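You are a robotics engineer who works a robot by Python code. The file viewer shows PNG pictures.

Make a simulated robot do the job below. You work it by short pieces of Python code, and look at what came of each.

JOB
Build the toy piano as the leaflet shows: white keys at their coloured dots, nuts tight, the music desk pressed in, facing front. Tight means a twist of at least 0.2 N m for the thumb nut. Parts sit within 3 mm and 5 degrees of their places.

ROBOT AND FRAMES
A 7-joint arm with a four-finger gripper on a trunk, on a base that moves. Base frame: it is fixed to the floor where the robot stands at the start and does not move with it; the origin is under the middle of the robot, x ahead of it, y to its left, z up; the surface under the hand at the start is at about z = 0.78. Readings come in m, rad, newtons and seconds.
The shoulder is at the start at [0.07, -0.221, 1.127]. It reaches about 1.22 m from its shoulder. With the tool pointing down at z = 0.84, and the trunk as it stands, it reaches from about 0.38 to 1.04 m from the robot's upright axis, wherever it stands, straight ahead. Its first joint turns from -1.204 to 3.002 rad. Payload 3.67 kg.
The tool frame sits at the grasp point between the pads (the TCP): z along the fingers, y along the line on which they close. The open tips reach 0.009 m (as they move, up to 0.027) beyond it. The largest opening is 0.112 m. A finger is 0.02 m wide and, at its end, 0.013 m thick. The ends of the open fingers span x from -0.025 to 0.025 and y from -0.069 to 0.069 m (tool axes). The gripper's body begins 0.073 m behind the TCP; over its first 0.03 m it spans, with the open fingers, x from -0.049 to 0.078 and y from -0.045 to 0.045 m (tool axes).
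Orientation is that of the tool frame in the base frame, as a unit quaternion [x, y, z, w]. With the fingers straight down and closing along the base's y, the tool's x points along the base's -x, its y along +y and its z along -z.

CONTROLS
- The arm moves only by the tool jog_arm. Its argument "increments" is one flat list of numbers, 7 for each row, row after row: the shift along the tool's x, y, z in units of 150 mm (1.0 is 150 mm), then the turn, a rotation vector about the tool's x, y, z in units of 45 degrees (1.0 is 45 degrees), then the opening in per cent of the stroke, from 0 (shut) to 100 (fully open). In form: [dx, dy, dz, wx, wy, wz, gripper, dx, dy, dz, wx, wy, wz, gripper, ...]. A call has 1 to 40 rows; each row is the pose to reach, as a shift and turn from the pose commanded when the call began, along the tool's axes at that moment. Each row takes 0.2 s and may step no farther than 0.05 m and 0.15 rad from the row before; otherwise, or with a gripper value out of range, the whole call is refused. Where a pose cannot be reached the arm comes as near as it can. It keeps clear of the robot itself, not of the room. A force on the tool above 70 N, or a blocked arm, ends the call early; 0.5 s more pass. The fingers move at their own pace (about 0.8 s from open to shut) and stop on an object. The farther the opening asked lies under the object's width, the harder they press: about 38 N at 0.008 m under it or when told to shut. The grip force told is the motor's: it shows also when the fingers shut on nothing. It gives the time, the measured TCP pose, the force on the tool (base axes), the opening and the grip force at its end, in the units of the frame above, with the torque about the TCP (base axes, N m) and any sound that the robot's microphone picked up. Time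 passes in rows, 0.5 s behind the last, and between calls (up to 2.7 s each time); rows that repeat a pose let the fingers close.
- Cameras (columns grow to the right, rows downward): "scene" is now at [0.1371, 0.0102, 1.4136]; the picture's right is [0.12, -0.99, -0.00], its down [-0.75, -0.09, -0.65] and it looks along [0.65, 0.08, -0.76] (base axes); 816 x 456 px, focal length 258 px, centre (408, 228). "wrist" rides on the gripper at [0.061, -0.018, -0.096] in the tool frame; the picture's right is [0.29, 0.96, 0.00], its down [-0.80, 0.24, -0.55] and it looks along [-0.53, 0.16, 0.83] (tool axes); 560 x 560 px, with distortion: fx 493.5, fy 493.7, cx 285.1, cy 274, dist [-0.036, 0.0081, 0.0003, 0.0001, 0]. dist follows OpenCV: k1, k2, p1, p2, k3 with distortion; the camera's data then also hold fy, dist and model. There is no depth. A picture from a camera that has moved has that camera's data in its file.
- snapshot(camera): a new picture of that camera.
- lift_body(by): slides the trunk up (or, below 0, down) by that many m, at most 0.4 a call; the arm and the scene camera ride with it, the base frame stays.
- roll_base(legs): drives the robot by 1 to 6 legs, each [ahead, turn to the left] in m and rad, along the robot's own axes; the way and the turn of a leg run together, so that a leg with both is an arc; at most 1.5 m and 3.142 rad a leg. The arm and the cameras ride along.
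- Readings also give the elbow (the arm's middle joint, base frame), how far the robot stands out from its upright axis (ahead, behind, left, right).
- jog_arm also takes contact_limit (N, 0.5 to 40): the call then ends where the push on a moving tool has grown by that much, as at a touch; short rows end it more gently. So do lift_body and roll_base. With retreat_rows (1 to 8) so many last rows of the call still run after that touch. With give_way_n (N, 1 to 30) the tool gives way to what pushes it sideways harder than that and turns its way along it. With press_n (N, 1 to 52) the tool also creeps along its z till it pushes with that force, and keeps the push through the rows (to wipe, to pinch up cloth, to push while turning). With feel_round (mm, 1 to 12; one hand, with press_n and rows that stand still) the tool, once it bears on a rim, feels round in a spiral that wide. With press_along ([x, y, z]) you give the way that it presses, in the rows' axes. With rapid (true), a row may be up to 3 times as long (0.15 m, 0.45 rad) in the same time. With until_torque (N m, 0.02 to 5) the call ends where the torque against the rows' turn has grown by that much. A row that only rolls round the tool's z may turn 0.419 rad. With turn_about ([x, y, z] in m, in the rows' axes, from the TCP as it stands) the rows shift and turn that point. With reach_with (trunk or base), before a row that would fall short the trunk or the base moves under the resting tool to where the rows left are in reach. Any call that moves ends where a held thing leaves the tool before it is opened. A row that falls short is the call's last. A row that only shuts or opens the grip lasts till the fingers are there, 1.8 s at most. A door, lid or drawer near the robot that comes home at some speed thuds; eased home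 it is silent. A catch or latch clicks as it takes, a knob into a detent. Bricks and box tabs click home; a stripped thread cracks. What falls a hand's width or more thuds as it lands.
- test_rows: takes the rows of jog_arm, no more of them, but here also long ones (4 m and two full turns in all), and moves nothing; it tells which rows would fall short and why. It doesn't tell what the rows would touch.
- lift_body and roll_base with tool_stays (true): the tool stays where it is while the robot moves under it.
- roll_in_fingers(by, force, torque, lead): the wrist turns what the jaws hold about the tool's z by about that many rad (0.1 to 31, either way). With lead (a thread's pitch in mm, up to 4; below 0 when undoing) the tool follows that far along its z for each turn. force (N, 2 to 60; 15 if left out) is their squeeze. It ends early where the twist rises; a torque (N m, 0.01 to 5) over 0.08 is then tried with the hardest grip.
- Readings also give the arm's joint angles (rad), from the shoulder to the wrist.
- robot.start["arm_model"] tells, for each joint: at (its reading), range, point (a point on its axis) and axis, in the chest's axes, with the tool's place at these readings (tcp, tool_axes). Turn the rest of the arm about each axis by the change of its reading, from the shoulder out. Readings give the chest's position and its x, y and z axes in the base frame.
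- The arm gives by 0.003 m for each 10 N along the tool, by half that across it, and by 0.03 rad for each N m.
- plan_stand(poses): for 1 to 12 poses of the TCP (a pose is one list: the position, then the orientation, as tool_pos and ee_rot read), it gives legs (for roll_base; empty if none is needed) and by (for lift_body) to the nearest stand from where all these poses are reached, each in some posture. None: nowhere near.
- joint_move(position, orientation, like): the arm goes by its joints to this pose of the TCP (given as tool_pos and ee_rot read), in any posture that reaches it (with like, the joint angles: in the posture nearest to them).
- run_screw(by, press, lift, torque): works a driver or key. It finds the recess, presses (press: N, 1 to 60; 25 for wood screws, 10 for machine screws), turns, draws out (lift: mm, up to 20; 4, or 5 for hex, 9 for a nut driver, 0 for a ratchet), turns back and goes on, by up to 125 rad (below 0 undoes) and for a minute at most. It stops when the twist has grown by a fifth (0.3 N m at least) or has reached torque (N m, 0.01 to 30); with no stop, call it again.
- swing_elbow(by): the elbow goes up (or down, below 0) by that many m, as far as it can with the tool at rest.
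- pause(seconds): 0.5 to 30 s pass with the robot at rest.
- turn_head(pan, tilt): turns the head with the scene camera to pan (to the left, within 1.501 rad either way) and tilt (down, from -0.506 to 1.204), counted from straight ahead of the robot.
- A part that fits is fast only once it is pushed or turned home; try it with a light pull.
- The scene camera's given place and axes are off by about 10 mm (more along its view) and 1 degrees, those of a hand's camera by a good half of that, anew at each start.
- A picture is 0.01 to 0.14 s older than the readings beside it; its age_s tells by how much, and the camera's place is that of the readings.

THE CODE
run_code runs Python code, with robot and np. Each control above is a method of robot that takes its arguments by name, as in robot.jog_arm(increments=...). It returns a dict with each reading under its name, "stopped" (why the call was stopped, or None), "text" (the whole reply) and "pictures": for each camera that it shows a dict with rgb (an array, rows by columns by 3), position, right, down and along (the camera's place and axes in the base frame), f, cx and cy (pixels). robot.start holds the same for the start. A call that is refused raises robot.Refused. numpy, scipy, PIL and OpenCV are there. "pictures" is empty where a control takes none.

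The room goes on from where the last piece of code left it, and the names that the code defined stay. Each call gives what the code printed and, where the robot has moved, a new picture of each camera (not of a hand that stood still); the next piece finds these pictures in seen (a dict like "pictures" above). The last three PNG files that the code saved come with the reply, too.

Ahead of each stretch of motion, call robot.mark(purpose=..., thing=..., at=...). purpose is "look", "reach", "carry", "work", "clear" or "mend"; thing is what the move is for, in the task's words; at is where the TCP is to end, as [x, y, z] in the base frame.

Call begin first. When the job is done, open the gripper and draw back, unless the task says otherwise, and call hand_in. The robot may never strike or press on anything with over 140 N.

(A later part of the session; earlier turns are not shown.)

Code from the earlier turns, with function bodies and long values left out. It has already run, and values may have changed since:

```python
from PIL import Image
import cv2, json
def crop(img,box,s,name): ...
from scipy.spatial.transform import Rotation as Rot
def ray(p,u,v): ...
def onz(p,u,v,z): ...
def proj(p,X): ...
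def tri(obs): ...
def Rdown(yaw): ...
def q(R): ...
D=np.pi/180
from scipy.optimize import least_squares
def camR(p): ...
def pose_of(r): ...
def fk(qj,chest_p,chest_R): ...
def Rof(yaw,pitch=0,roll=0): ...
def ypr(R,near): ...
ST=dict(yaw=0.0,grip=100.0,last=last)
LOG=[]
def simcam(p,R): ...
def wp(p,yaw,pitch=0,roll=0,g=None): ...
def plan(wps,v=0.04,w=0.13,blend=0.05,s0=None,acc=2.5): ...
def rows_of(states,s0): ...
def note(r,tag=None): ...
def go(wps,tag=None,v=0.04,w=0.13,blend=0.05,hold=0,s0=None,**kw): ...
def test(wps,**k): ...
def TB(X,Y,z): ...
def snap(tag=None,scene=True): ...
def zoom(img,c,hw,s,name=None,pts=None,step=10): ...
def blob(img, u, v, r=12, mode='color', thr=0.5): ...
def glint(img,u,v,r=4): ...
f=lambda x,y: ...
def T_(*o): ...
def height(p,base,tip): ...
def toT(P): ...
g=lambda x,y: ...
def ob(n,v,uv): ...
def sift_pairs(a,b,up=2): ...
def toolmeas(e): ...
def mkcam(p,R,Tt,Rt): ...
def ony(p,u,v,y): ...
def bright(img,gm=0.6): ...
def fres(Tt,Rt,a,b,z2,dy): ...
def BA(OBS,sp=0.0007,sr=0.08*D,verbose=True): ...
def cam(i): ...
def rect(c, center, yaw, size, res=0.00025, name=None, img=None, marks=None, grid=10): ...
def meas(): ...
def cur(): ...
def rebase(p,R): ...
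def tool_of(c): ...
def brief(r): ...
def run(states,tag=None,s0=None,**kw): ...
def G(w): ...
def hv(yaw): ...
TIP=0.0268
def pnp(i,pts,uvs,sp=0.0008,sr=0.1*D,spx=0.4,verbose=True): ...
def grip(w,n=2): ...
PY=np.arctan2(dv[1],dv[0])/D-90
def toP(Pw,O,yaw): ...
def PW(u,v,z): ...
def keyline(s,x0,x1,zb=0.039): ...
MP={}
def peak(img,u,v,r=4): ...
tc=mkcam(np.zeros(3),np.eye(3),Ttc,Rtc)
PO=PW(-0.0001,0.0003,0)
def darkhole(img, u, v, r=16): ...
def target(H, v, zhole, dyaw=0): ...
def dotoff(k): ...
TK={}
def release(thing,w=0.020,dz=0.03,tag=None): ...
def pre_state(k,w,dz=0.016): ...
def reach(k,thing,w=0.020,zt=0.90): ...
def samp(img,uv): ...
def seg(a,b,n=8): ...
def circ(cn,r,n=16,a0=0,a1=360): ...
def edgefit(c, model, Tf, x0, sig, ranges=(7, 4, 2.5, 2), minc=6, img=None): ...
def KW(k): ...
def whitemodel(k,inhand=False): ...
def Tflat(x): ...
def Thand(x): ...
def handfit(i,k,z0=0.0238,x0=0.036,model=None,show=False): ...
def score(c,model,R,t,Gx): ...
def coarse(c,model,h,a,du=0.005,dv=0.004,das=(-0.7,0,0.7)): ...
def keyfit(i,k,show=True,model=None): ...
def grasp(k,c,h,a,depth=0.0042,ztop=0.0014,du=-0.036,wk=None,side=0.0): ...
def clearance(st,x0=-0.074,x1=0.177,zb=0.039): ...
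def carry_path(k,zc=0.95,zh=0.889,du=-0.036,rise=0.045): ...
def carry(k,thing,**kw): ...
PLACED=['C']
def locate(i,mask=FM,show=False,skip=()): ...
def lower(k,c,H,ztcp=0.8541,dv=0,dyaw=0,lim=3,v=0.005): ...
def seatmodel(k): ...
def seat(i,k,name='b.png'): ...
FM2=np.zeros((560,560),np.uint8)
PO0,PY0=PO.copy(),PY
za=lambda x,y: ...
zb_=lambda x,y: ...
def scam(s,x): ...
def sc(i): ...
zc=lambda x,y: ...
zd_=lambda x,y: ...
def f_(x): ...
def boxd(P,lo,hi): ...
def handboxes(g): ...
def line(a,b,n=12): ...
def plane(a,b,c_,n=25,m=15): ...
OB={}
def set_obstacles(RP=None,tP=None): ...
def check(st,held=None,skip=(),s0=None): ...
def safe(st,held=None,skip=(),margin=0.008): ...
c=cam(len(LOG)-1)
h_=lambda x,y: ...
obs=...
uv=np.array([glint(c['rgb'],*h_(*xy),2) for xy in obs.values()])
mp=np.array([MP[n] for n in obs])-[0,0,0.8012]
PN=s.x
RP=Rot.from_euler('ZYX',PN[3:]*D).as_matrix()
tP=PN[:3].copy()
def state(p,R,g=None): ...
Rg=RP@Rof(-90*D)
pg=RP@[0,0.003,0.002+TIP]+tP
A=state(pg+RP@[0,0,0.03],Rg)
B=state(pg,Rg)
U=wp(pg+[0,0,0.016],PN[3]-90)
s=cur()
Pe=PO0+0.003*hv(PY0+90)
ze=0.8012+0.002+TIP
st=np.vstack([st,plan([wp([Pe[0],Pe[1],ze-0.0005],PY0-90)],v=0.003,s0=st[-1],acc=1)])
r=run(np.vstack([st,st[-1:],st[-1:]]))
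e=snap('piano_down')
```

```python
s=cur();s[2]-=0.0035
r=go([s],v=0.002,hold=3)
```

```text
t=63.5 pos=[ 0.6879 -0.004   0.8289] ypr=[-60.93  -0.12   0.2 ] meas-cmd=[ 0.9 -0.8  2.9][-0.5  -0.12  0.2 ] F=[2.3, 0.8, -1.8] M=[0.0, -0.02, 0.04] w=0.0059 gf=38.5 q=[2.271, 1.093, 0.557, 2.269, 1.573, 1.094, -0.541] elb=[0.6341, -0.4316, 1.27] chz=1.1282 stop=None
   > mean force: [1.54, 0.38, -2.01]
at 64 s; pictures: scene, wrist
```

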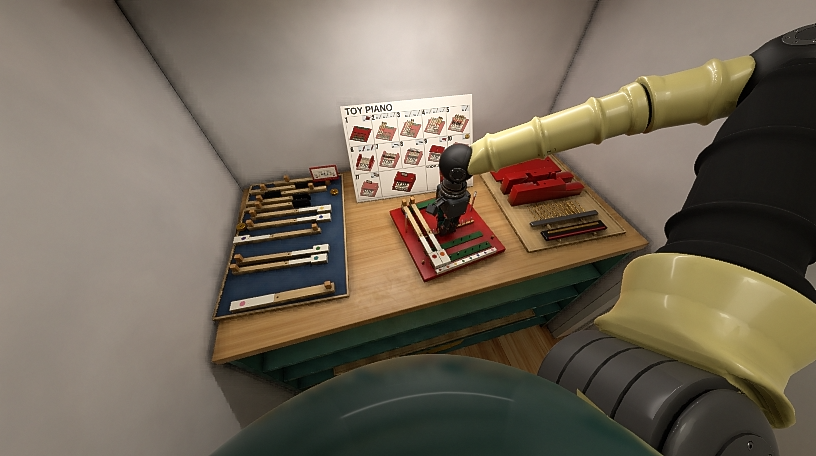

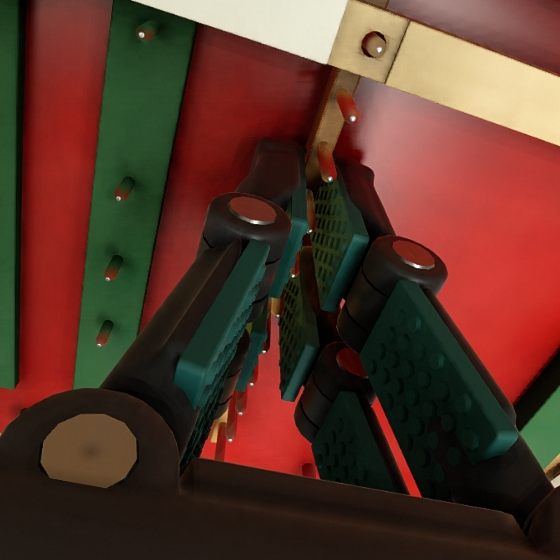

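```python
e=release('piano base',w=0.024,dz=0.055);i=len(LOG)-1
set_obstacles()
FM3=FM2.copy();cv2.fillPoly(FM3,[np.array([(215,115),(280,125),(270,250),(215,385),(150,385),(150,180)],np.int32)],1)
c=locate(i,mask=FM3)
def repiano(c_loc,i):
    # move the piano frame so that the readings of picture i see it where it is
    global PO,PY
    c0_=cam(i);Rd=camR(c0_)@camR(c_loc).T
    O2=c0_['position']+Rd@(PW(0,0,0.82)-c_loc['position']);dy=Rot.from_matrix(Rd).as_euler('ZYX')[0]/D
    print('piano shift mm',np.round((O2-PW(0,0,0.82))*1000,1),round(dy,2));PO=O2*[1,1,0];PY+=dy;set_obstacles()
repiano(c,i)
Pg=TB(0.72,0.0435,0.795+TIP+0.02)
s=cur();W=[wp([s[0],s[1],0.965],s[3]/D),wp([Pg[0],Pg[1],0.955],17.7,g=G(0.02)),wp(Pg,17.7)]
st=plan(W,w=0.14,blend=[0.04,0.06]);safe(st)
robot.mark(purpose="mend",thing="key tray (back to its place)",at=list(Pg-[0,0,0.024]))
r=run(np.vstack([st,st[-1:]]));e=snap('rim_pre')
zoom(bright(e['wrist']['rgb'],0.8),(300,200),(130,200),3,'a.png',step=20);
```

```text
t=66.5 pos=[ 0.6875 -0.0036  0.8821] ypr=[-60.93  -0.16   0.04] meas-cmd=[ 0.5 -0.4  1.1][-0.5  -0.16  0.04] F=[-0.5, 0.4, 0.3] M=[0.0, 0.01, -0.04] w=0.024 gf=0.0 q=[2.37, 1.114, 0.578, 2.278, 1.667, 1.175, -0.583] elb=[0.6203, -0.4456, 1.285] chz=1.1281 stop=None
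snap 21 released
['pinD', 'pinD#', 'pinE', 'pinF', 'pinF#', 'fp3', 'fp4', 'fp5', 'fp6', 'fp7', 'bpD#', 'bpF#', 'bpG#', 'bpA#'] [-2.8506 -4.2943]
pnp 21 d [1.46 0.09 0.7 ] [-0.03  0.02  0.37] res [[-0.0, -0.1], [-0.0, 0.0], [-0.0, -0.0], [-0.0, -0.2], [0.1, -0.2], [-0.4, -0.1], [-0.2, 0.1], [0.3, 0.3], [0.1, -0.1], [0.2, -0.0], [0.3, 0.1], [-0.3, 0.1], [0.1, 0.4], [0.0, -0.1]]
piano shift mm [-1.4 -0.1 -0.7] -0.37
clearance {'studs': 0.042, 'hammers': 0.057}
t=70.2 pos=[0.6587 0.2985 0.8443] ypr=[17.36 -0.04  0.47] meas-cmd=[ 2.1 -0.1  2.5][-0.34 -0.04  0.47] F=[-0.3, -0.2, 0.0] M=[0.0, 0.0, -0.01] w=0.0208 gf=0.0 q=[1.983, 0.504, 0.93, 1.946, 1.784, 1.049, -1.656] elb=[0.7139, -0.1224, 1.2959] chz=1.1277 stop=None
snap 22 rim_pre
at 70 s; pictures: scene, wrist, a.png
```

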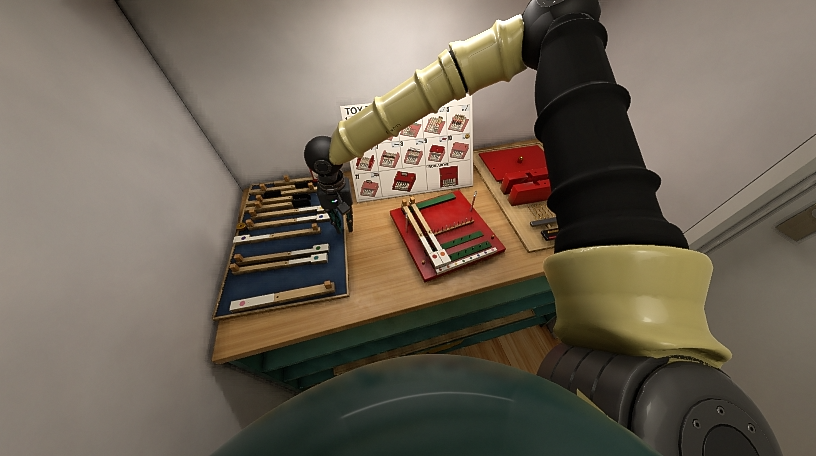

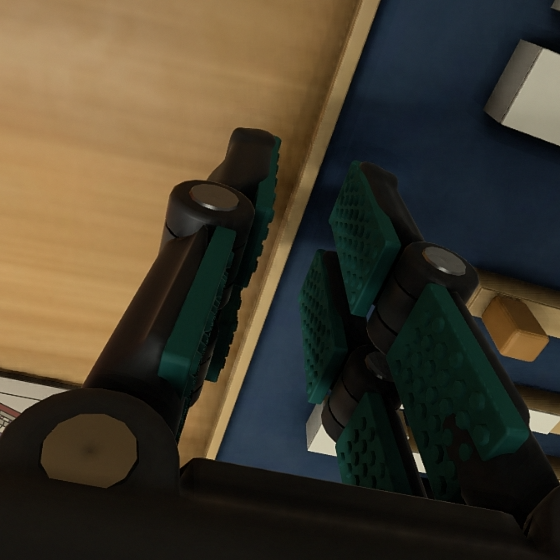

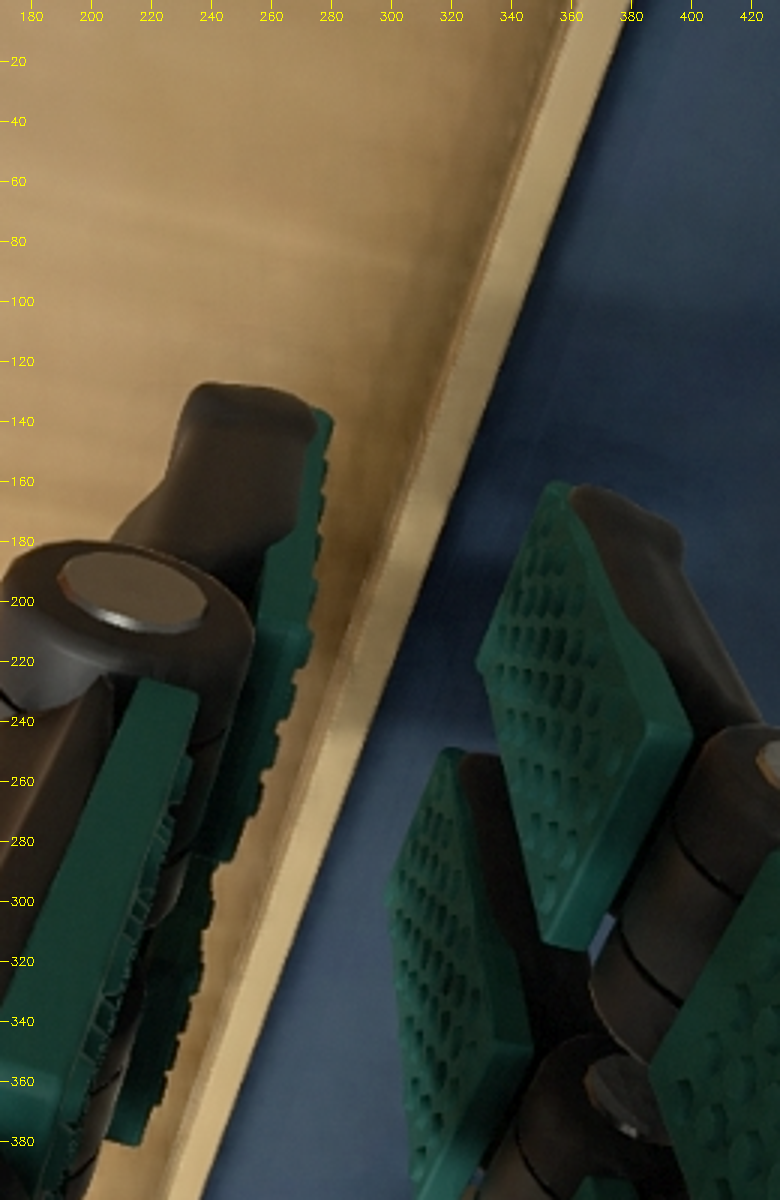

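```python
c=cam(22);rebase(*tool_of(c))
e1=onz(c,370.5,1,0.793);e2=onz(c,233.5,395,0.793);dr=(e2-e1)/np.linalg.norm(e2-e1);yr=np.arctan2(dr[1],dr[0])/D
pg=e1+dr*((cur()[:3]-e1)@dr);pg[2]=0.789+TIP;print(toT(pg),yr)
r=go([wp(pg+[0,0,0.012],yr),wp(pg,yr)],v=0.006,blend=0.004,contact_limit=4)
r=grip(0,3)
```

```text
[0.7227 0.0483 0.8158] 17.848232292343724
t=72.3 pos=[0.6571 0.3035 0.816 ] ypr=[17.83 -0.21  0.15] meas-cmd=[-0.2 -0.6  0.2][-0.02 -0.21  0.15] F=[0.6, -0.9, 0.0] M=[0.01, -0.02, 0.03] w=0.0208 gf=0.0 q=[1.946, 0.48, 0.915, 1.93, 1.754, 1.025, -1.648] elb=[0.7175, -0.1051, 1.2778] chz=1.1277 stop=None
t=73.2 pos=[0.6575 0.3036 0.816 ] ypr=[17.6  -0.3  -0.42] meas-cmd=[ 0.2 -0.5  0.2][-0.24 -0.3  -0.42] F=[2.3, 1.2, -0.6] M=[0.09, -0.25, -0.33] w=0.0051 gf=37.1 q=[1.948, 0.476, 0.915, 1.927, 1.758, 1.03, -1.646] elb=[0.7205, -0.1042, 1.2791] chz=1.1277 stop=None
   > mean force: [0.46, 0.76, 0.46]
at 73 s; pictures: scene, wrist
```

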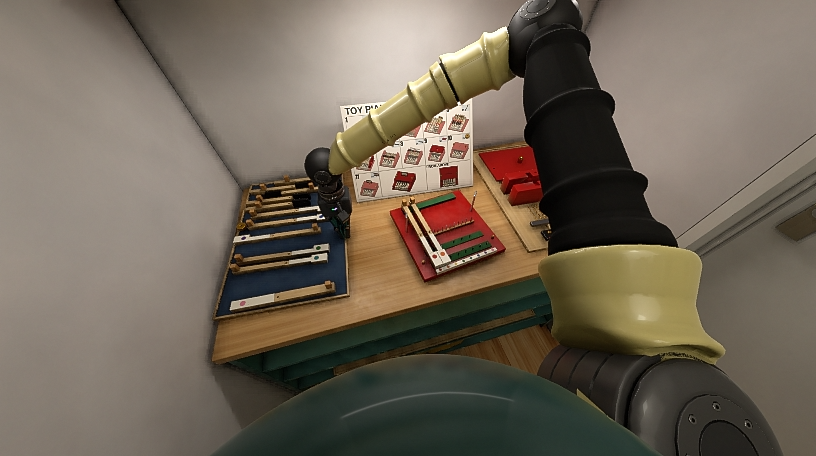

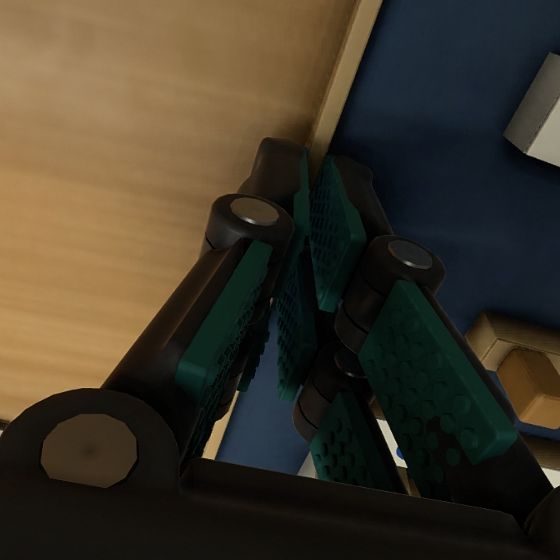

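```python
Pe=TB(0.7227,0.013,cur()[2]+0.0005)
robot.mark(purpose="mend",thing="key tray (back to its place)",at=list(Pe))
r=go([wp(Pe,22.6)],v=0.005,w=0.015,hold=1,contact_limit=18)
e=snap('tray_back')
zoom(e['scene']['rgb'],(305,245),(85,85),7,'b.png',step=10);
```

```text
t=75.7 pos=[0.6696 0.2711 0.8156] ypr=[22.26 -0.22  0.04] meas-cmd=[-0.4 -0.  -0.7][-0.34 -0.22  0.04] F=[-1.4, 2.5, 0.3] M=[-0.03, 0.3, 0.36] w=0.0051 gf=36.6 q=[1.96, 0.543, 0.895, 1.965, 1.735, 1.028, -1.751] elb=[0.7209, -0.1408, 1.2836] chz=1.1277 stop=None
snap 23 tray_back
at 76 s; pictures: scene, wrist, b.png
```

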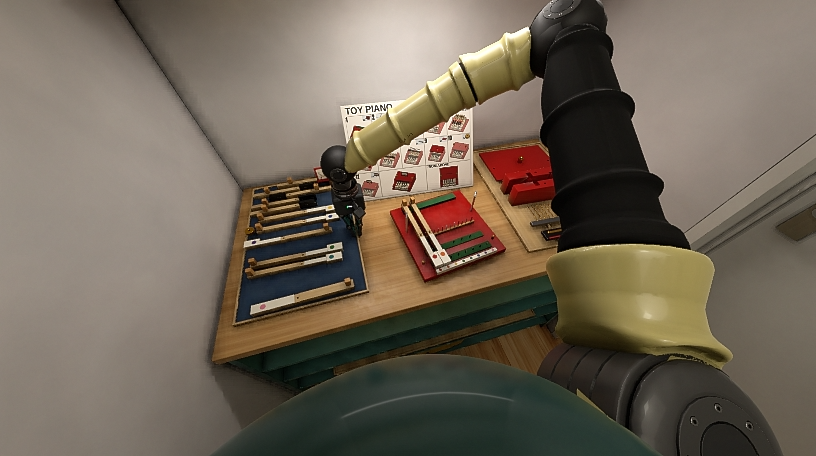

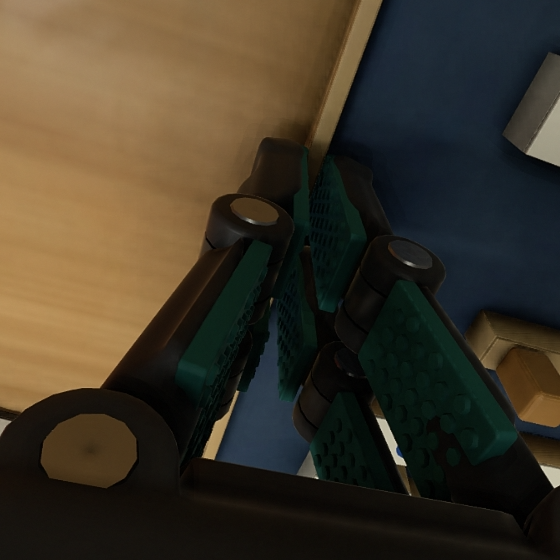

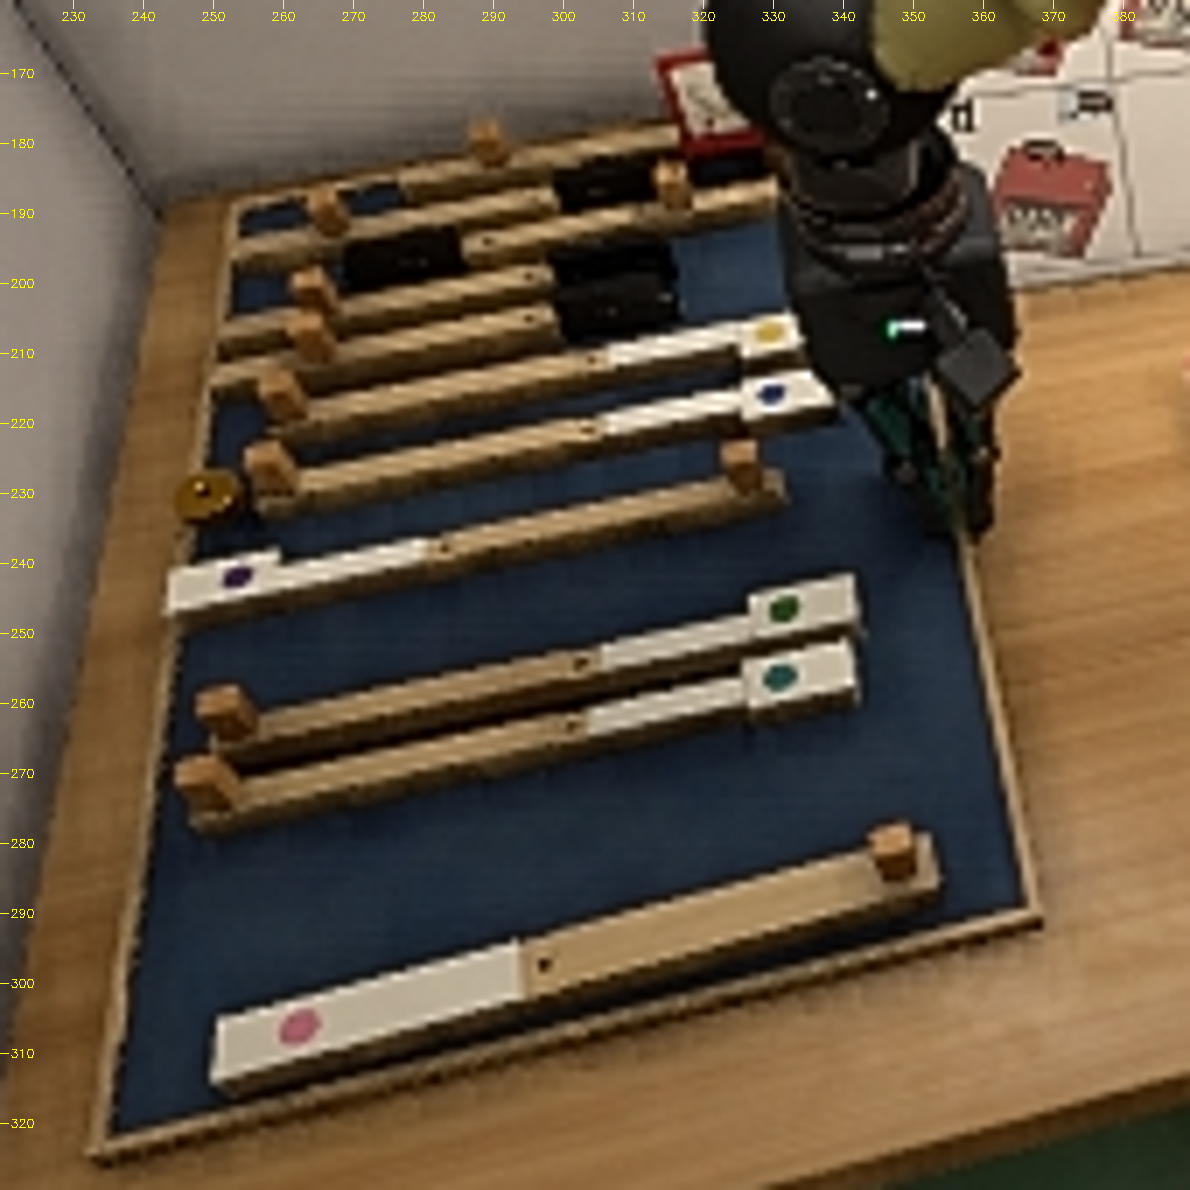

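```python
s23=sc(23)
for k,hp,dp in(('E',(592,360),(769,333)),('A',(591,429),(771,393)),('B',(445,548),(237,577)),('F',(582,663),(784,608)),('G',(571,724),(780,678)),('C2',(545,965),(299,1026))):
    h=onz(s23,*zb_(*hp),0.802);d=onz(s23,*zb_(*dp),0.8034);o=dotoff(k);a=np.arctan2(*(d-h)[1::-1])-np.arctan2(o[1],o[0]);a=(a/D+180)%360-180
    print(k,toT(h),a);TK[k]=(h,a)
OB['desk']=plane(TB(0.945,0.025,0.80),TB(0.95,0.12,0.80),TB(0.975,0.025,0.875),10,8)
def reach(k,thing,w=0.020,zt=0.935,P=None):
    P=pre_state(k,w) if P is None else P
    s=cur();P[3]+=2*np.pi*round((-160*D-P[3])/(2*np.pi))
    robot.mark(purpose="reach",thing=thing,at=list(P[:3]-[0,0,0.016]))
    A=s.copy();A[2]=max(zt,s[2]+0.01);A[:2]+=(P[:2]-s[:2])*0.04;A[3]+=(P[3]-s[3])*0.04;A[6]=P[6]
    B=P.copy();B[2]=min(zt,0.925)
    st=plan([A,B,P],w=0.14,blend=[0.03,0.06]);safe(st)
    r=run(np.vstack([st,st[-1:]]));return snap(k+'_pre')
def carry(k,thing,**kw):
    W=carry_path(k,**kw);st=plan(W,w=0.14,blend=[0.04,0.06,0.035])
    safe(st,held=[((-0.075,-0.017,0.023),(0.177,0.017,0.040)),((0.15,-0.008,0.004),(0.17,0.008,0.03))],skip=('hammers',),margin=0.005)
    robot.mark(purpose="carry",thing=thing,at=list(W[-1][:3]-[0,0,0.034]))
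    r=run(np.vstack([st,st[-1:]]));return snap(k+'_hov')
s=cur();s[6]=G(0.02);robot.mark(purpose="clear",thing="key tray",at=list(s[:3]));r=run([s,s])
e=reach('E','yellow white key',zt=0.89);c,h,a=keyfit(len(LOG)-1,'E')
```

```text
E [0.8323 0.1644 0.802 ] 111.28022525324985
A [0.7888 0.165  0.802 ] 112.6386347315995
B [0.7354 0.2249 0.802 ] -68.5980912012416
F [0.6609 0.1688 0.802 ] 111.82991591405397
G [0.6325 0.173  0.802 ] 110.040671008294
C2 [0.5311 0.1816 0.802 ] -67.1022178402469
t=76.5 pos=[0.6692 0.2703 0.8185] ypr=[22.84 -0.22  0.05] meas-cmd=[-0.8 -0.8  2.2][ 0.24 -0.22  0.05] F=[-0.2, -0.1, -0.6] M=[0.03, -0.04, -0.01] w=0.02 gf=0.1 q=[1.962, 0.545, 0.897, 1.965, 1.737, 1.03, -1.761] elb=[0.7223, -0.1407, 1.2825] chz=1.1277 stop=None
   > mean force: [-0.35, 0.55, -1.11]
clearance {'studs': 0.092, 'leaflet': 0.088, 'desk': 0.09}
t=80.0 pos=[0.7313 0.4186 0.8408] ypr=[-68.81   0.38  -0.15] meas-cmd=[ 0.2  0.4 -0.9][-0.09  0.38 -0.15] F=[-0.1, 0.5, 0.2] M=[-0.02, -0.01, 0.02] w=0.02 gf=0.0 q=[1.976, 0.243, 0.838, 1.562, 2.051, 1.007, -0.396] elb=[0.6869, 0.0101, 1.3054] chz=1.128 stop=None
snap 24 E_pre
E score 40 [  0.7167   0.4527   0.8025 111.5865] shift [-1.3  1.   0.5] 0.31 {'n': 61, 'N': 61, 'med': 0.20856465556397827, 'bad': 0, 'sd': array([0.    , 0.    , 0.0001, 0.0399])}
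at 80 s; pictures: scene, wrist, a.png
```

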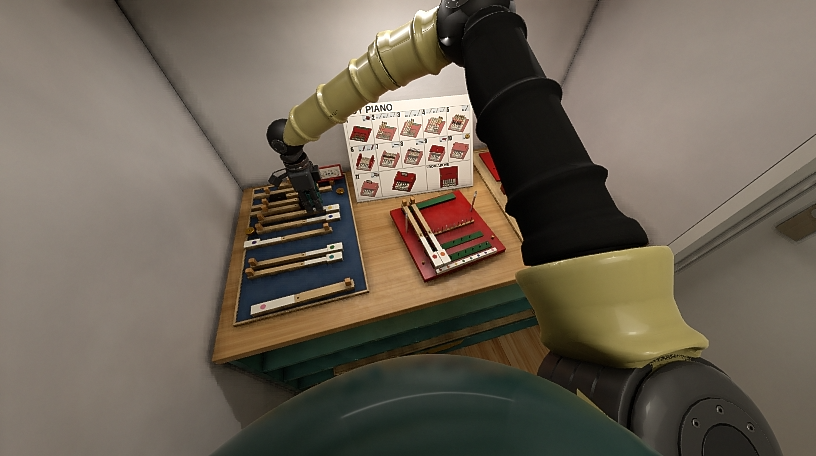

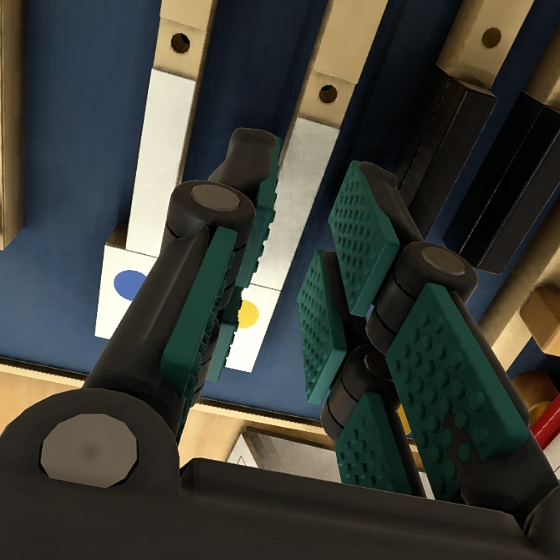

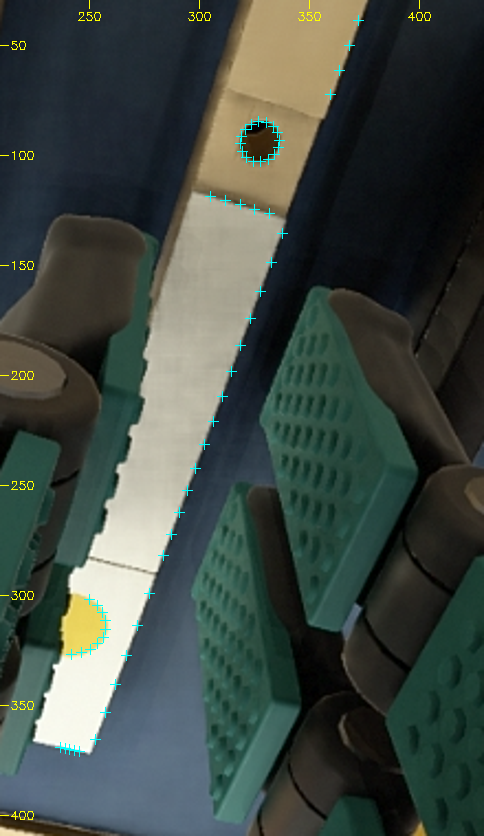

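```python
r=grasp('E',c,h,a)
assert 0.012<r['gripper_width']<0.0145
e=carry('E','yellow white key');i=len(LOG)-1
H=handfit(i,'E',0.025);c=locate(i,show=True)
```

```text
t=81.8 pos=[0.7294 0.4189 0.8271] ypr=[-68.81  -0.09  -0.06] meas-cmd=[-0.6 -0.4  0.6][-0.4  -0.09 -0.06] F=[-0.5, -0.2, 0.3] M=[0.16, 0.12, 0.09] w=0.0134 gf=27.7 q=[1.962, 0.243, 0.834, 1.564, 2.037, 0.984, -0.389] elb=[0.6917, 0.0125, 1.2979] chz=1.1279 stop=None
   > mean force: [0.01, 0.03, -0.05]
clearance {'studs': 0.019, 'leaflet': 0.055, 'wallL': 0.079, 'desk': 0.088}
t=86.0 pos=[0.6405 0.0017 0.8868] ypr=[-150.82   -0.17   -0.19] meas-cmd=[-0.2 -1.5 -2.2][-0.02 -0.17 -0.19] F=[0.3, -0.9, 0.8] M=[-0.02, 0.01, 0.0] w=0.0134 gf=27.7 q=[2.637, 0.724, 0.171, 2.379, 1.84, 0.742, 1.004] elb=[0.5855, -0.3293, 1.4571] chz=1.1282 stop=None
snap 25 E_hov
in hand E [ 0.0371 -0.0002  0.0244 -0.225  -0.0166] {'n': 52, 'N': 55, 'med': 0.12842008559929136, 'bad': 7, 'sd': array([0.0001, 0.0001, 0.0003, 0.0587, 0.1321])}
['pinC', 'pinC#', 'pinD', 'pinD#', 'pinF#', 'pinG', 'pinG#', 'pinA', 'pinA#', 'bpC#', 'bpG#', 'bpA#'] [-1.6499 -3.4099]
pnp 25 d [-0.27 -0.67  1.42] [-0.05 -0.06 -0.12] res [[-0.1, -0.1], [0.0, -0.2], [-0.1, -0.1], [0.0, 0.0], [-0.0, 0.0], [-0.2, 0.3], [-0.0, 0.3], [-0.0, 0.3], [-0.0, -0.2], [0.1, -0.3], [0.5, -0.1], [0.1, 0.0]]
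at 86 s; pictures: scene, wrist, a.png
```

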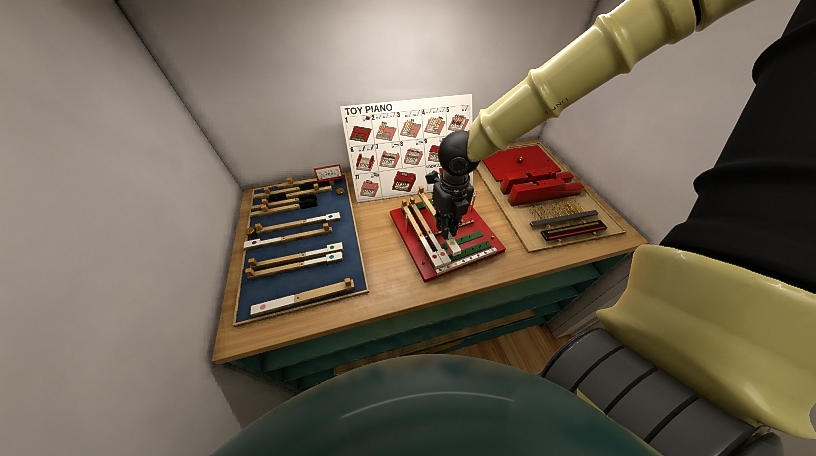

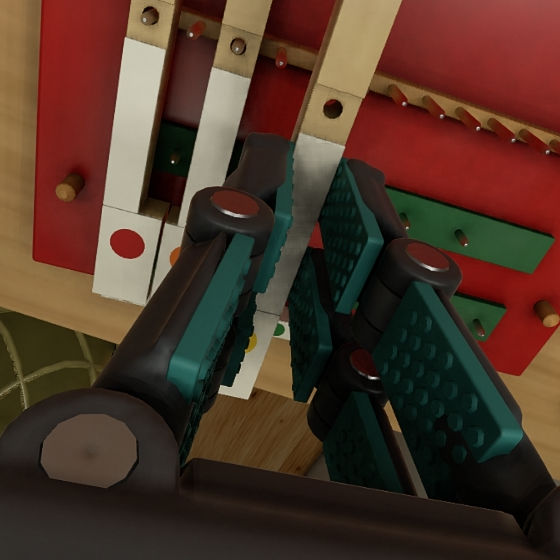

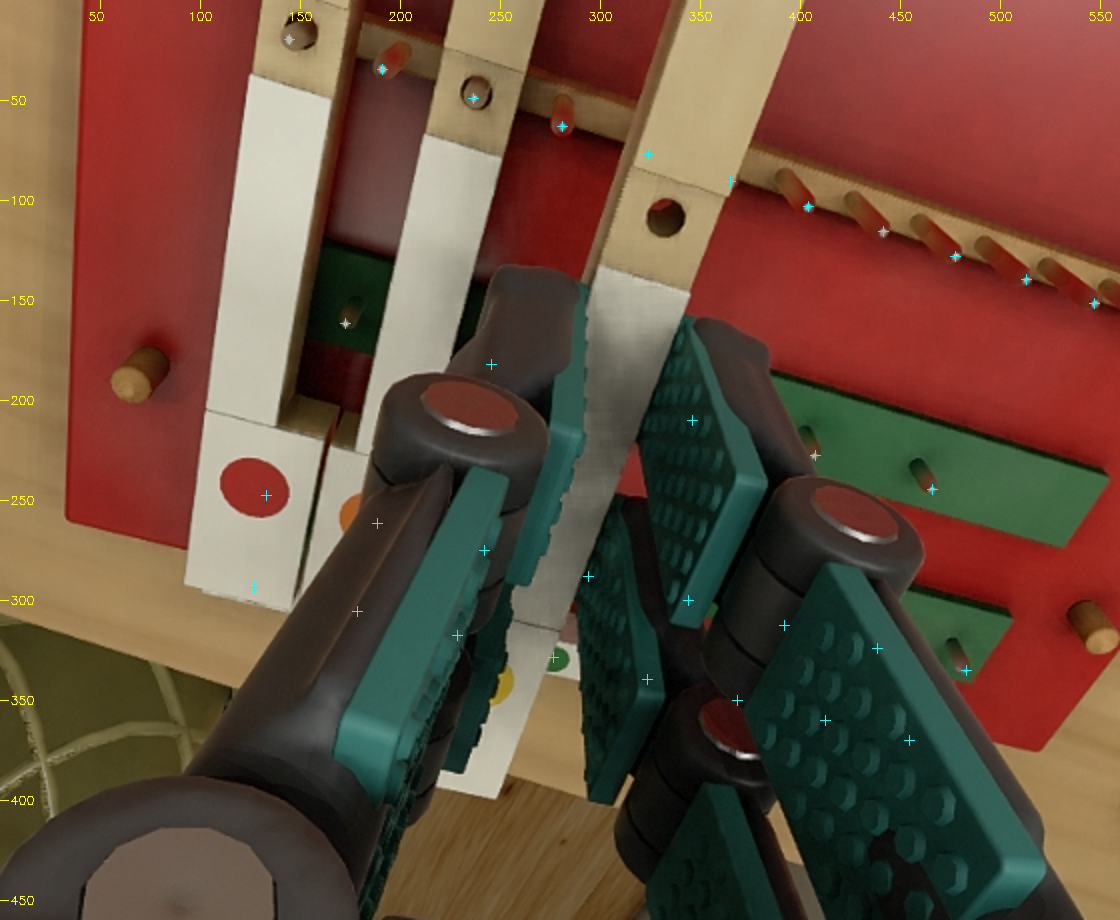

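```python
def pinfit(i,H):
    # is the pin's tip seen in the held key's hole?
    c=dict(tc,rgb=LOG[i]['wrist']['rgb']);a=rect(c,np.array([H[0]-0.005,0,H[2]]),0,(0.04,0.04),res=0.0001,grid=5);return a[:,::-1]
r=lower('E',c,H)
Image.fromarray(pinfit(len(LOG)-1,H)).save('a.png')
```

```text
corr mm [  1.    0.7 -34.2] [0.21 0.26 0.11]
t=88.2 pos=[0.6398 0.0028 0.8548] ypr=[-150.82   -0.17   -0.19] meas-cmd=[-0.1  0.4  0.7][-0.14 -0.17 -0.19] F=[0.5, 0.8, -0.4] M=[-0.02, 0.04, 0.01] w=0.0134 gf=27.3 q=[2.559, 0.702, 0.164, 2.372, 1.756, 0.681, 1.068] elb=[0.6049, -0.3077, 1.4461] chz=1.1282 stop=None
snap 26 E_down
at 88 s; pictures: scene, wrist, a.png
```

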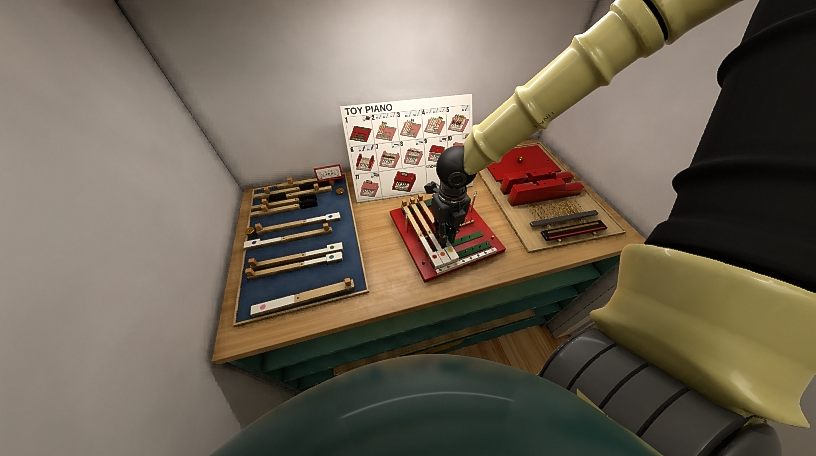

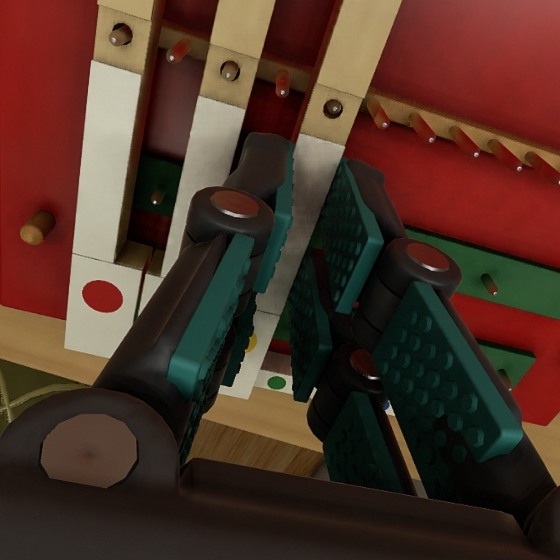

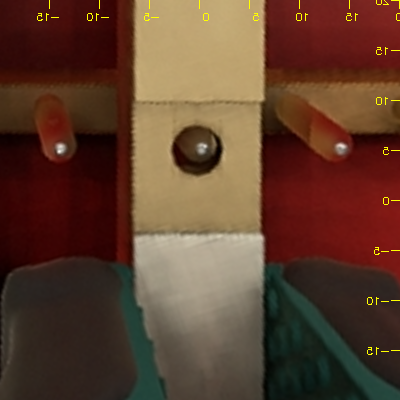

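```python
e=release('yellow white key');PLACED.append('E');seat(len(LOG)-1,'E')
e=reach('F','green white key',w=0.0175);c,h,a=keyfit(len(LOG)-1,'F')
```

```text
t=90.0 pos=[0.6399 0.0046 0.8832] ypr=[-150.93   -0.02    0.36] meas-cmd=[-0.   2.2 -0.9][-0.25 -0.02  0.36] F=[0.0, 0.6, 0.1] M=[0.04, 0.01, -0.02] w=0.0197 gf=0.0 q=[2.621, 0.71, 0.178, 2.377, 1.833, 0.737, 1.018] elb=[0.5872, -0.3201, 1.457] chz=1.1282 stop=None
snap 27 released
['pinC', 'pinC#', 'pinD', 'pinD#', 'pinE', 'pinF', 'pinF#', 'pinG', 'pinG#', 'pinA', 'bpC#'] [-0.8382 -2.6178]
pnp 27 d [-0.35 -0.67  0.3 ] [ 0.01 -0.02 -0.07] res [[-0.2, -0.1], [-0.1, 0.1], [0.0, -0.2], [0.1, -0.1], [0.1, 0.2], [0.1, 0.2], [0.1, 0.2], [0.1, 0.1], [-0.0, -0.1], [-0.2, -0.1], [0.1, -0.3]]
seat E uvz [-0.0011 -0.0004  0.0001] yaw -0.18 front up -0.07 {'n': 45, 'N': 45, 'med': 0.2472086469089629, 'bad': 0, 'sd': array([0.0001, 0.0003, 0.0009, 0.0974, 0.3785])}
clearance {'studs': 0.021, 'hammers': 0.086}
t=93.3 pos=[0.5726 0.3606 0.8409] ypr=[-67.98   0.19   0.13] meas-cmd=[ 2.7 -0.5 -0.8][0.19 0.19 0.13] F=[-0.5, 0.5, -0.8] M=[-0.03, -0.01, 0.02] w=0.0175 gf=0.0 q=[2.1, 0.237, 0.824, 1.965, 1.92, 0.866, -0.037] elb=[0.6638, -0.0026, 1.3653] chz=1.1284 stop=None
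snap 28 F_pre
F score 40 [  0.5565   0.395    0.8015 110.9296] shift [ 0.   0.5 -0.5] -0.9 {'n': 63, 'N': 63, 'med': 0.1728220938593583, 'bad': 2, 'sd': array([0.    , 0.    , 0.0001, 0.0452])}
at 93 s; pictures: scene, wrist, b.png, a.png
```

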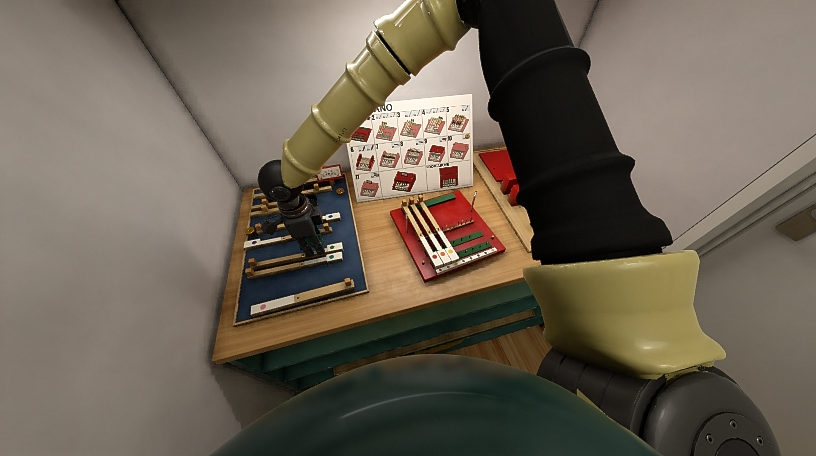

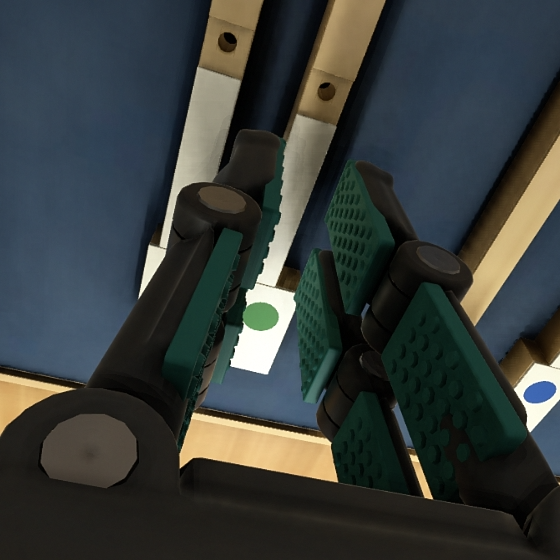

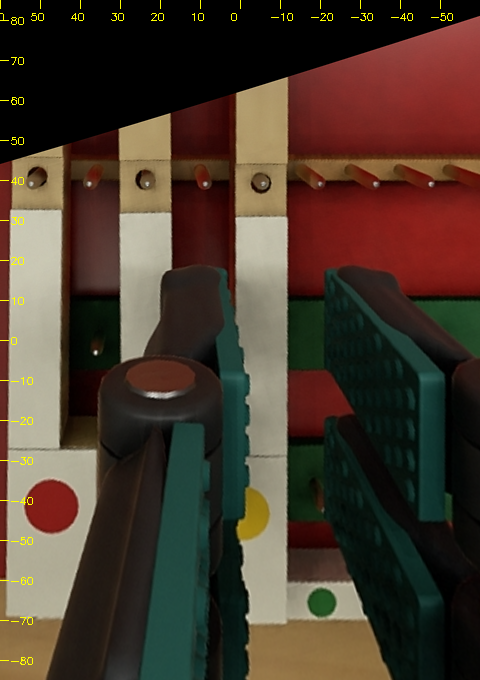

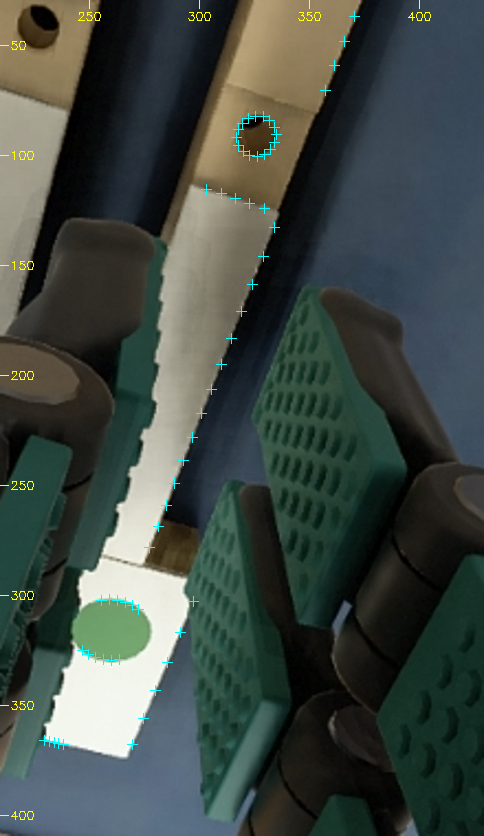

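```python
th=onz(c,228,42,h[2]);print('teal hole',(th-h)@hv(a),(th-h)@hv(a+90));assert (th-h)@hv(a+90)>0.0283
r=grasp('F',c,h,a,du=-0.035,side=-0.0005)
assert 0.0115<r['gripper_width']<0.014
e=carry('F','green white key',du=-0.035);i=len(LOG)-1
H=handfit(i,'F',0.0248,0.035);c=locate(i)
```

```text
teal hole 0.003872950371516882 0.02952005915731053
t=95.7 pos=[0.5683 0.3636 0.827 ] ypr=[-69.38  -0.02  -0.57] meas-cmd=[-1.2  1.1  1.5][-0.31 -0.02 -0.57] F=[0.6, 0.4, 1.2] M=[0.08, 0.01, 0.0] w=0.0123 gf=22.4 q=[2.079, 0.223, 0.817, 1.955, 1.913, 0.85, -0.009] elb=[0.6675, 0.0043, 1.3565] chz=1.1284 stop=None
   > mean force: [-0.16, 0.13, 0.22]
clearance {'studs': 0.019, 'leaflet': 0.086, 'wallL': 0.071}
t=99.4 pos=[ 0.6471 -0.008   0.8879] ypr=[-151.29    0.42   -0.22] meas-cmd=[-1.2  0.3 -1.1][-0.5   0.42 -0.22] F=[0.3, -0.7, -0.4] M=[-0.04, -0.01, 0.04] w=0.0123 gf=23.1 q=[2.642, 0.768, 0.168, 2.368, 1.834, 0.78, 0.983] elb=[0.5849, -0.3508, 1.4456] chz=1.1292 stop=None
snap 29 F_hov
in hand F [ 0.0333 -0.0003  0.0246 -0.2341  0.0036] {'n': 57, 'N': 57, 'med': 0.22511703896410076, 'bad': 2, 'sd': array([0.0001, 0.0001, 0.0003, 0.0673, 0.1246])}
['pinC', 'pinC#', 'pinD', 'pinD#', 'pinE', 'pinG', 'pinG#', 'pinA', 'pinA#', 'bpC#', 'bpD#', 'bpA#'] [ 0.7931 -3.8838]
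pnp 29 d [-0.96 -0.49  0.98] [ 0.02 -0.08 -0.08] res [[-0.3, -0.0], [-0.1, -0.0], [0.1, 0.0], [0.1, 0.1], [0.0, 0.3], [-0.0, 0.2], [-0.1, 0.3], [0.0, -0.0], [0.1, 0.0], [0.1, -0.4], [0.1, -0.3], [0.1, -0.2]]
at 99 s; pictures: scene, wrist
```

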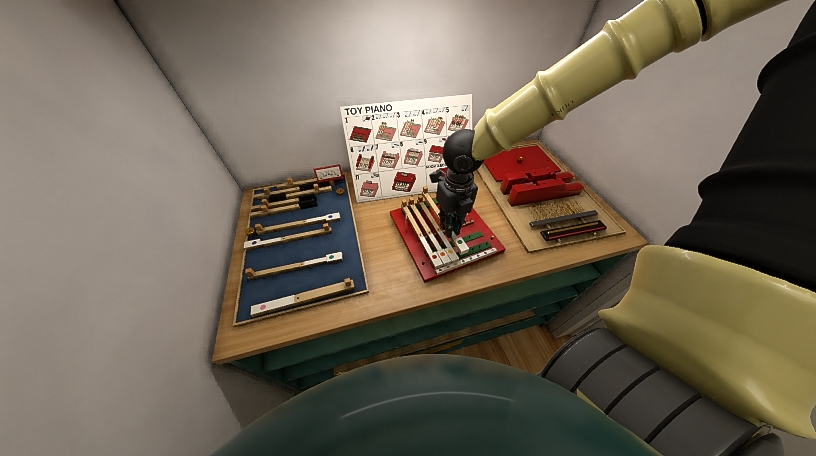

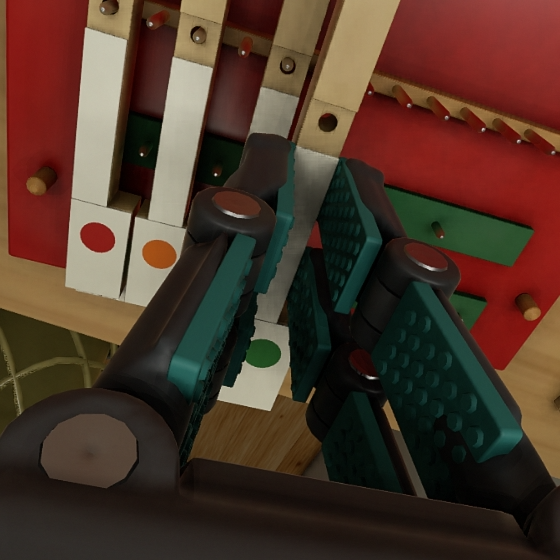

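```python
r=lower('F',c,H,dv=-0.0004,dyaw=-0.2,ztcp=0.8545)
Image.fromarray(pinfit(len(LOG)-1,H)).save('a.png')
```

```text
corr mm [  4.8   0.2 -33.4] [ 0.43 -0.29  0.17]
t=101.7 pos=[ 0.6509 -0.0076  0.8561] ypr=[-150.82   -0.03   -0.11] meas-cmd=[0.9 0.4 1.6][ 0.06 -0.03 -0.11] F=[0.0, 0.3, -0.4] M=[-0.01, 0.02, 0.01] w=0.0123 gf=23.5 q=[2.567, 0.75, 0.161, 2.356, 1.751, 0.723, 1.031] elb=[0.6046, -0.3286, 1.4327] chz=1.1292 stop=None
snap 30 F_down
at 102 s; pictures: scene, wrist, a.png
```

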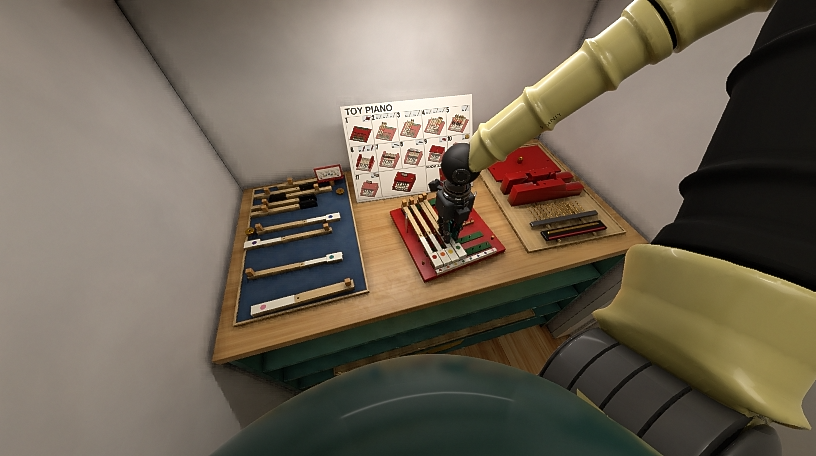

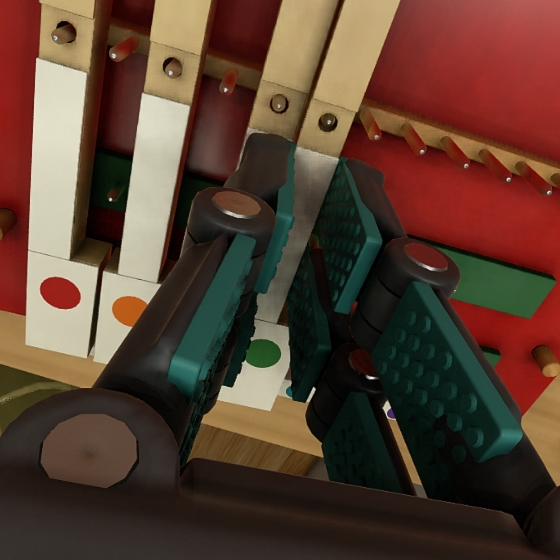

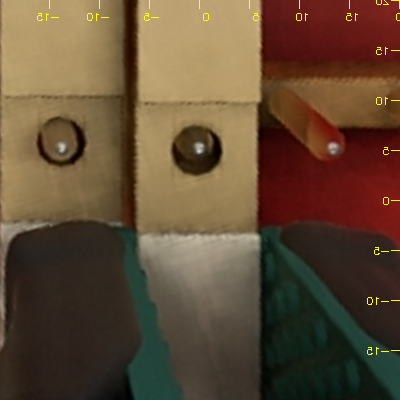

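```python
e=release('green white key');PLACED.append('F');seat(len(LOG)-1,'F')
TK['G']=(th,110.9)
e=reach('G','teal white key');c,h,a=keyfit(len(LOG)-1,'G')
```

```text
t=103.7 pos=[ 0.6511 -0.0067  0.886 ] ypr=[-150.82   -0.14   -0.08] meas-cmd=[1.1 1.3 1.5][ 0.06 -0.14 -0.08] F=[0.6, 0.4, 1.1] M=[0.02, -0.01, -0.01] w=0.0198 gf=0.1 q=[2.635, 0.764, 0.169, 2.361, 1.824, 0.775, 0.979] elb=[0.5868, -0.3456, 1.4456] chz=1.1292 stop=None
snap 31 released
['pinC', 'pinC#', 'pinD', 'pinD#', 'pinE', 'pinF', 'pinF#', 'pinG', 'pinG#', 'pinA', 'pinA#', 'pinB', 'bpC#', 'bpF#'] [ 0.0673 -1.2902]
pnp 31 d [-0.31 -0.12  0.56] [ 0.02 -0.05 -0.09] res [[-0.4, -0.0], [0.1, -0.1], [-0.1, 0.1], [0.0, -0.1], [0.2, -0.0], [0.0, 0.0], [-0.1, 0.2], [0.0, 0.1], [-0.1, 0.2], [0.2, -0.0], [-0.2, 0.1], [-0.0, 0.0], [0.1, -0.2], [0.3, -0.4]]
seat F uvz [-0.0003  0.0005  0.0006] yaw -0.04 front up -0.22 {'n': 47, 'N': 47, 'med': 0.18490966634894856, 'bad': 0, 'sd': array([0.0001, 0.0003, 0.0009, 0.0725, 0.3676])}
clearance {'studs': 0.023, 'hammers': 0.088}
t=107.1 pos=[0.5397 0.3557 0.8419] ypr=[-68.97  -0.     0.  ] meas-cmd=[-0.7  1.2  0.2][ 0.13 -0.    0.  ] F=[0.5, 0.7, 0.3] M=[0.01, -0.01, 0.05] w=0.0198 gf=0.1 q=[2.117, 0.215, 0.831, 2.018, 1.904, 0.843, 0.049] elb=[0.6573, 0.0036, 1.374] chz=1.1295 stop=None
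snap 32 G_pre
G score 40 [  0.526    0.3875   0.8016 111.1029] shift [-1.6 -0.6  0.1] 0.2 {'n': 61, 'N': 61, 'med': 0.1700151353358116, 'bad': 0, 'sd': array([0.    , 0.    , 0.0001, 0.0436])}
at 107 s; pictures: scene, wrist, b.png, a.png
```

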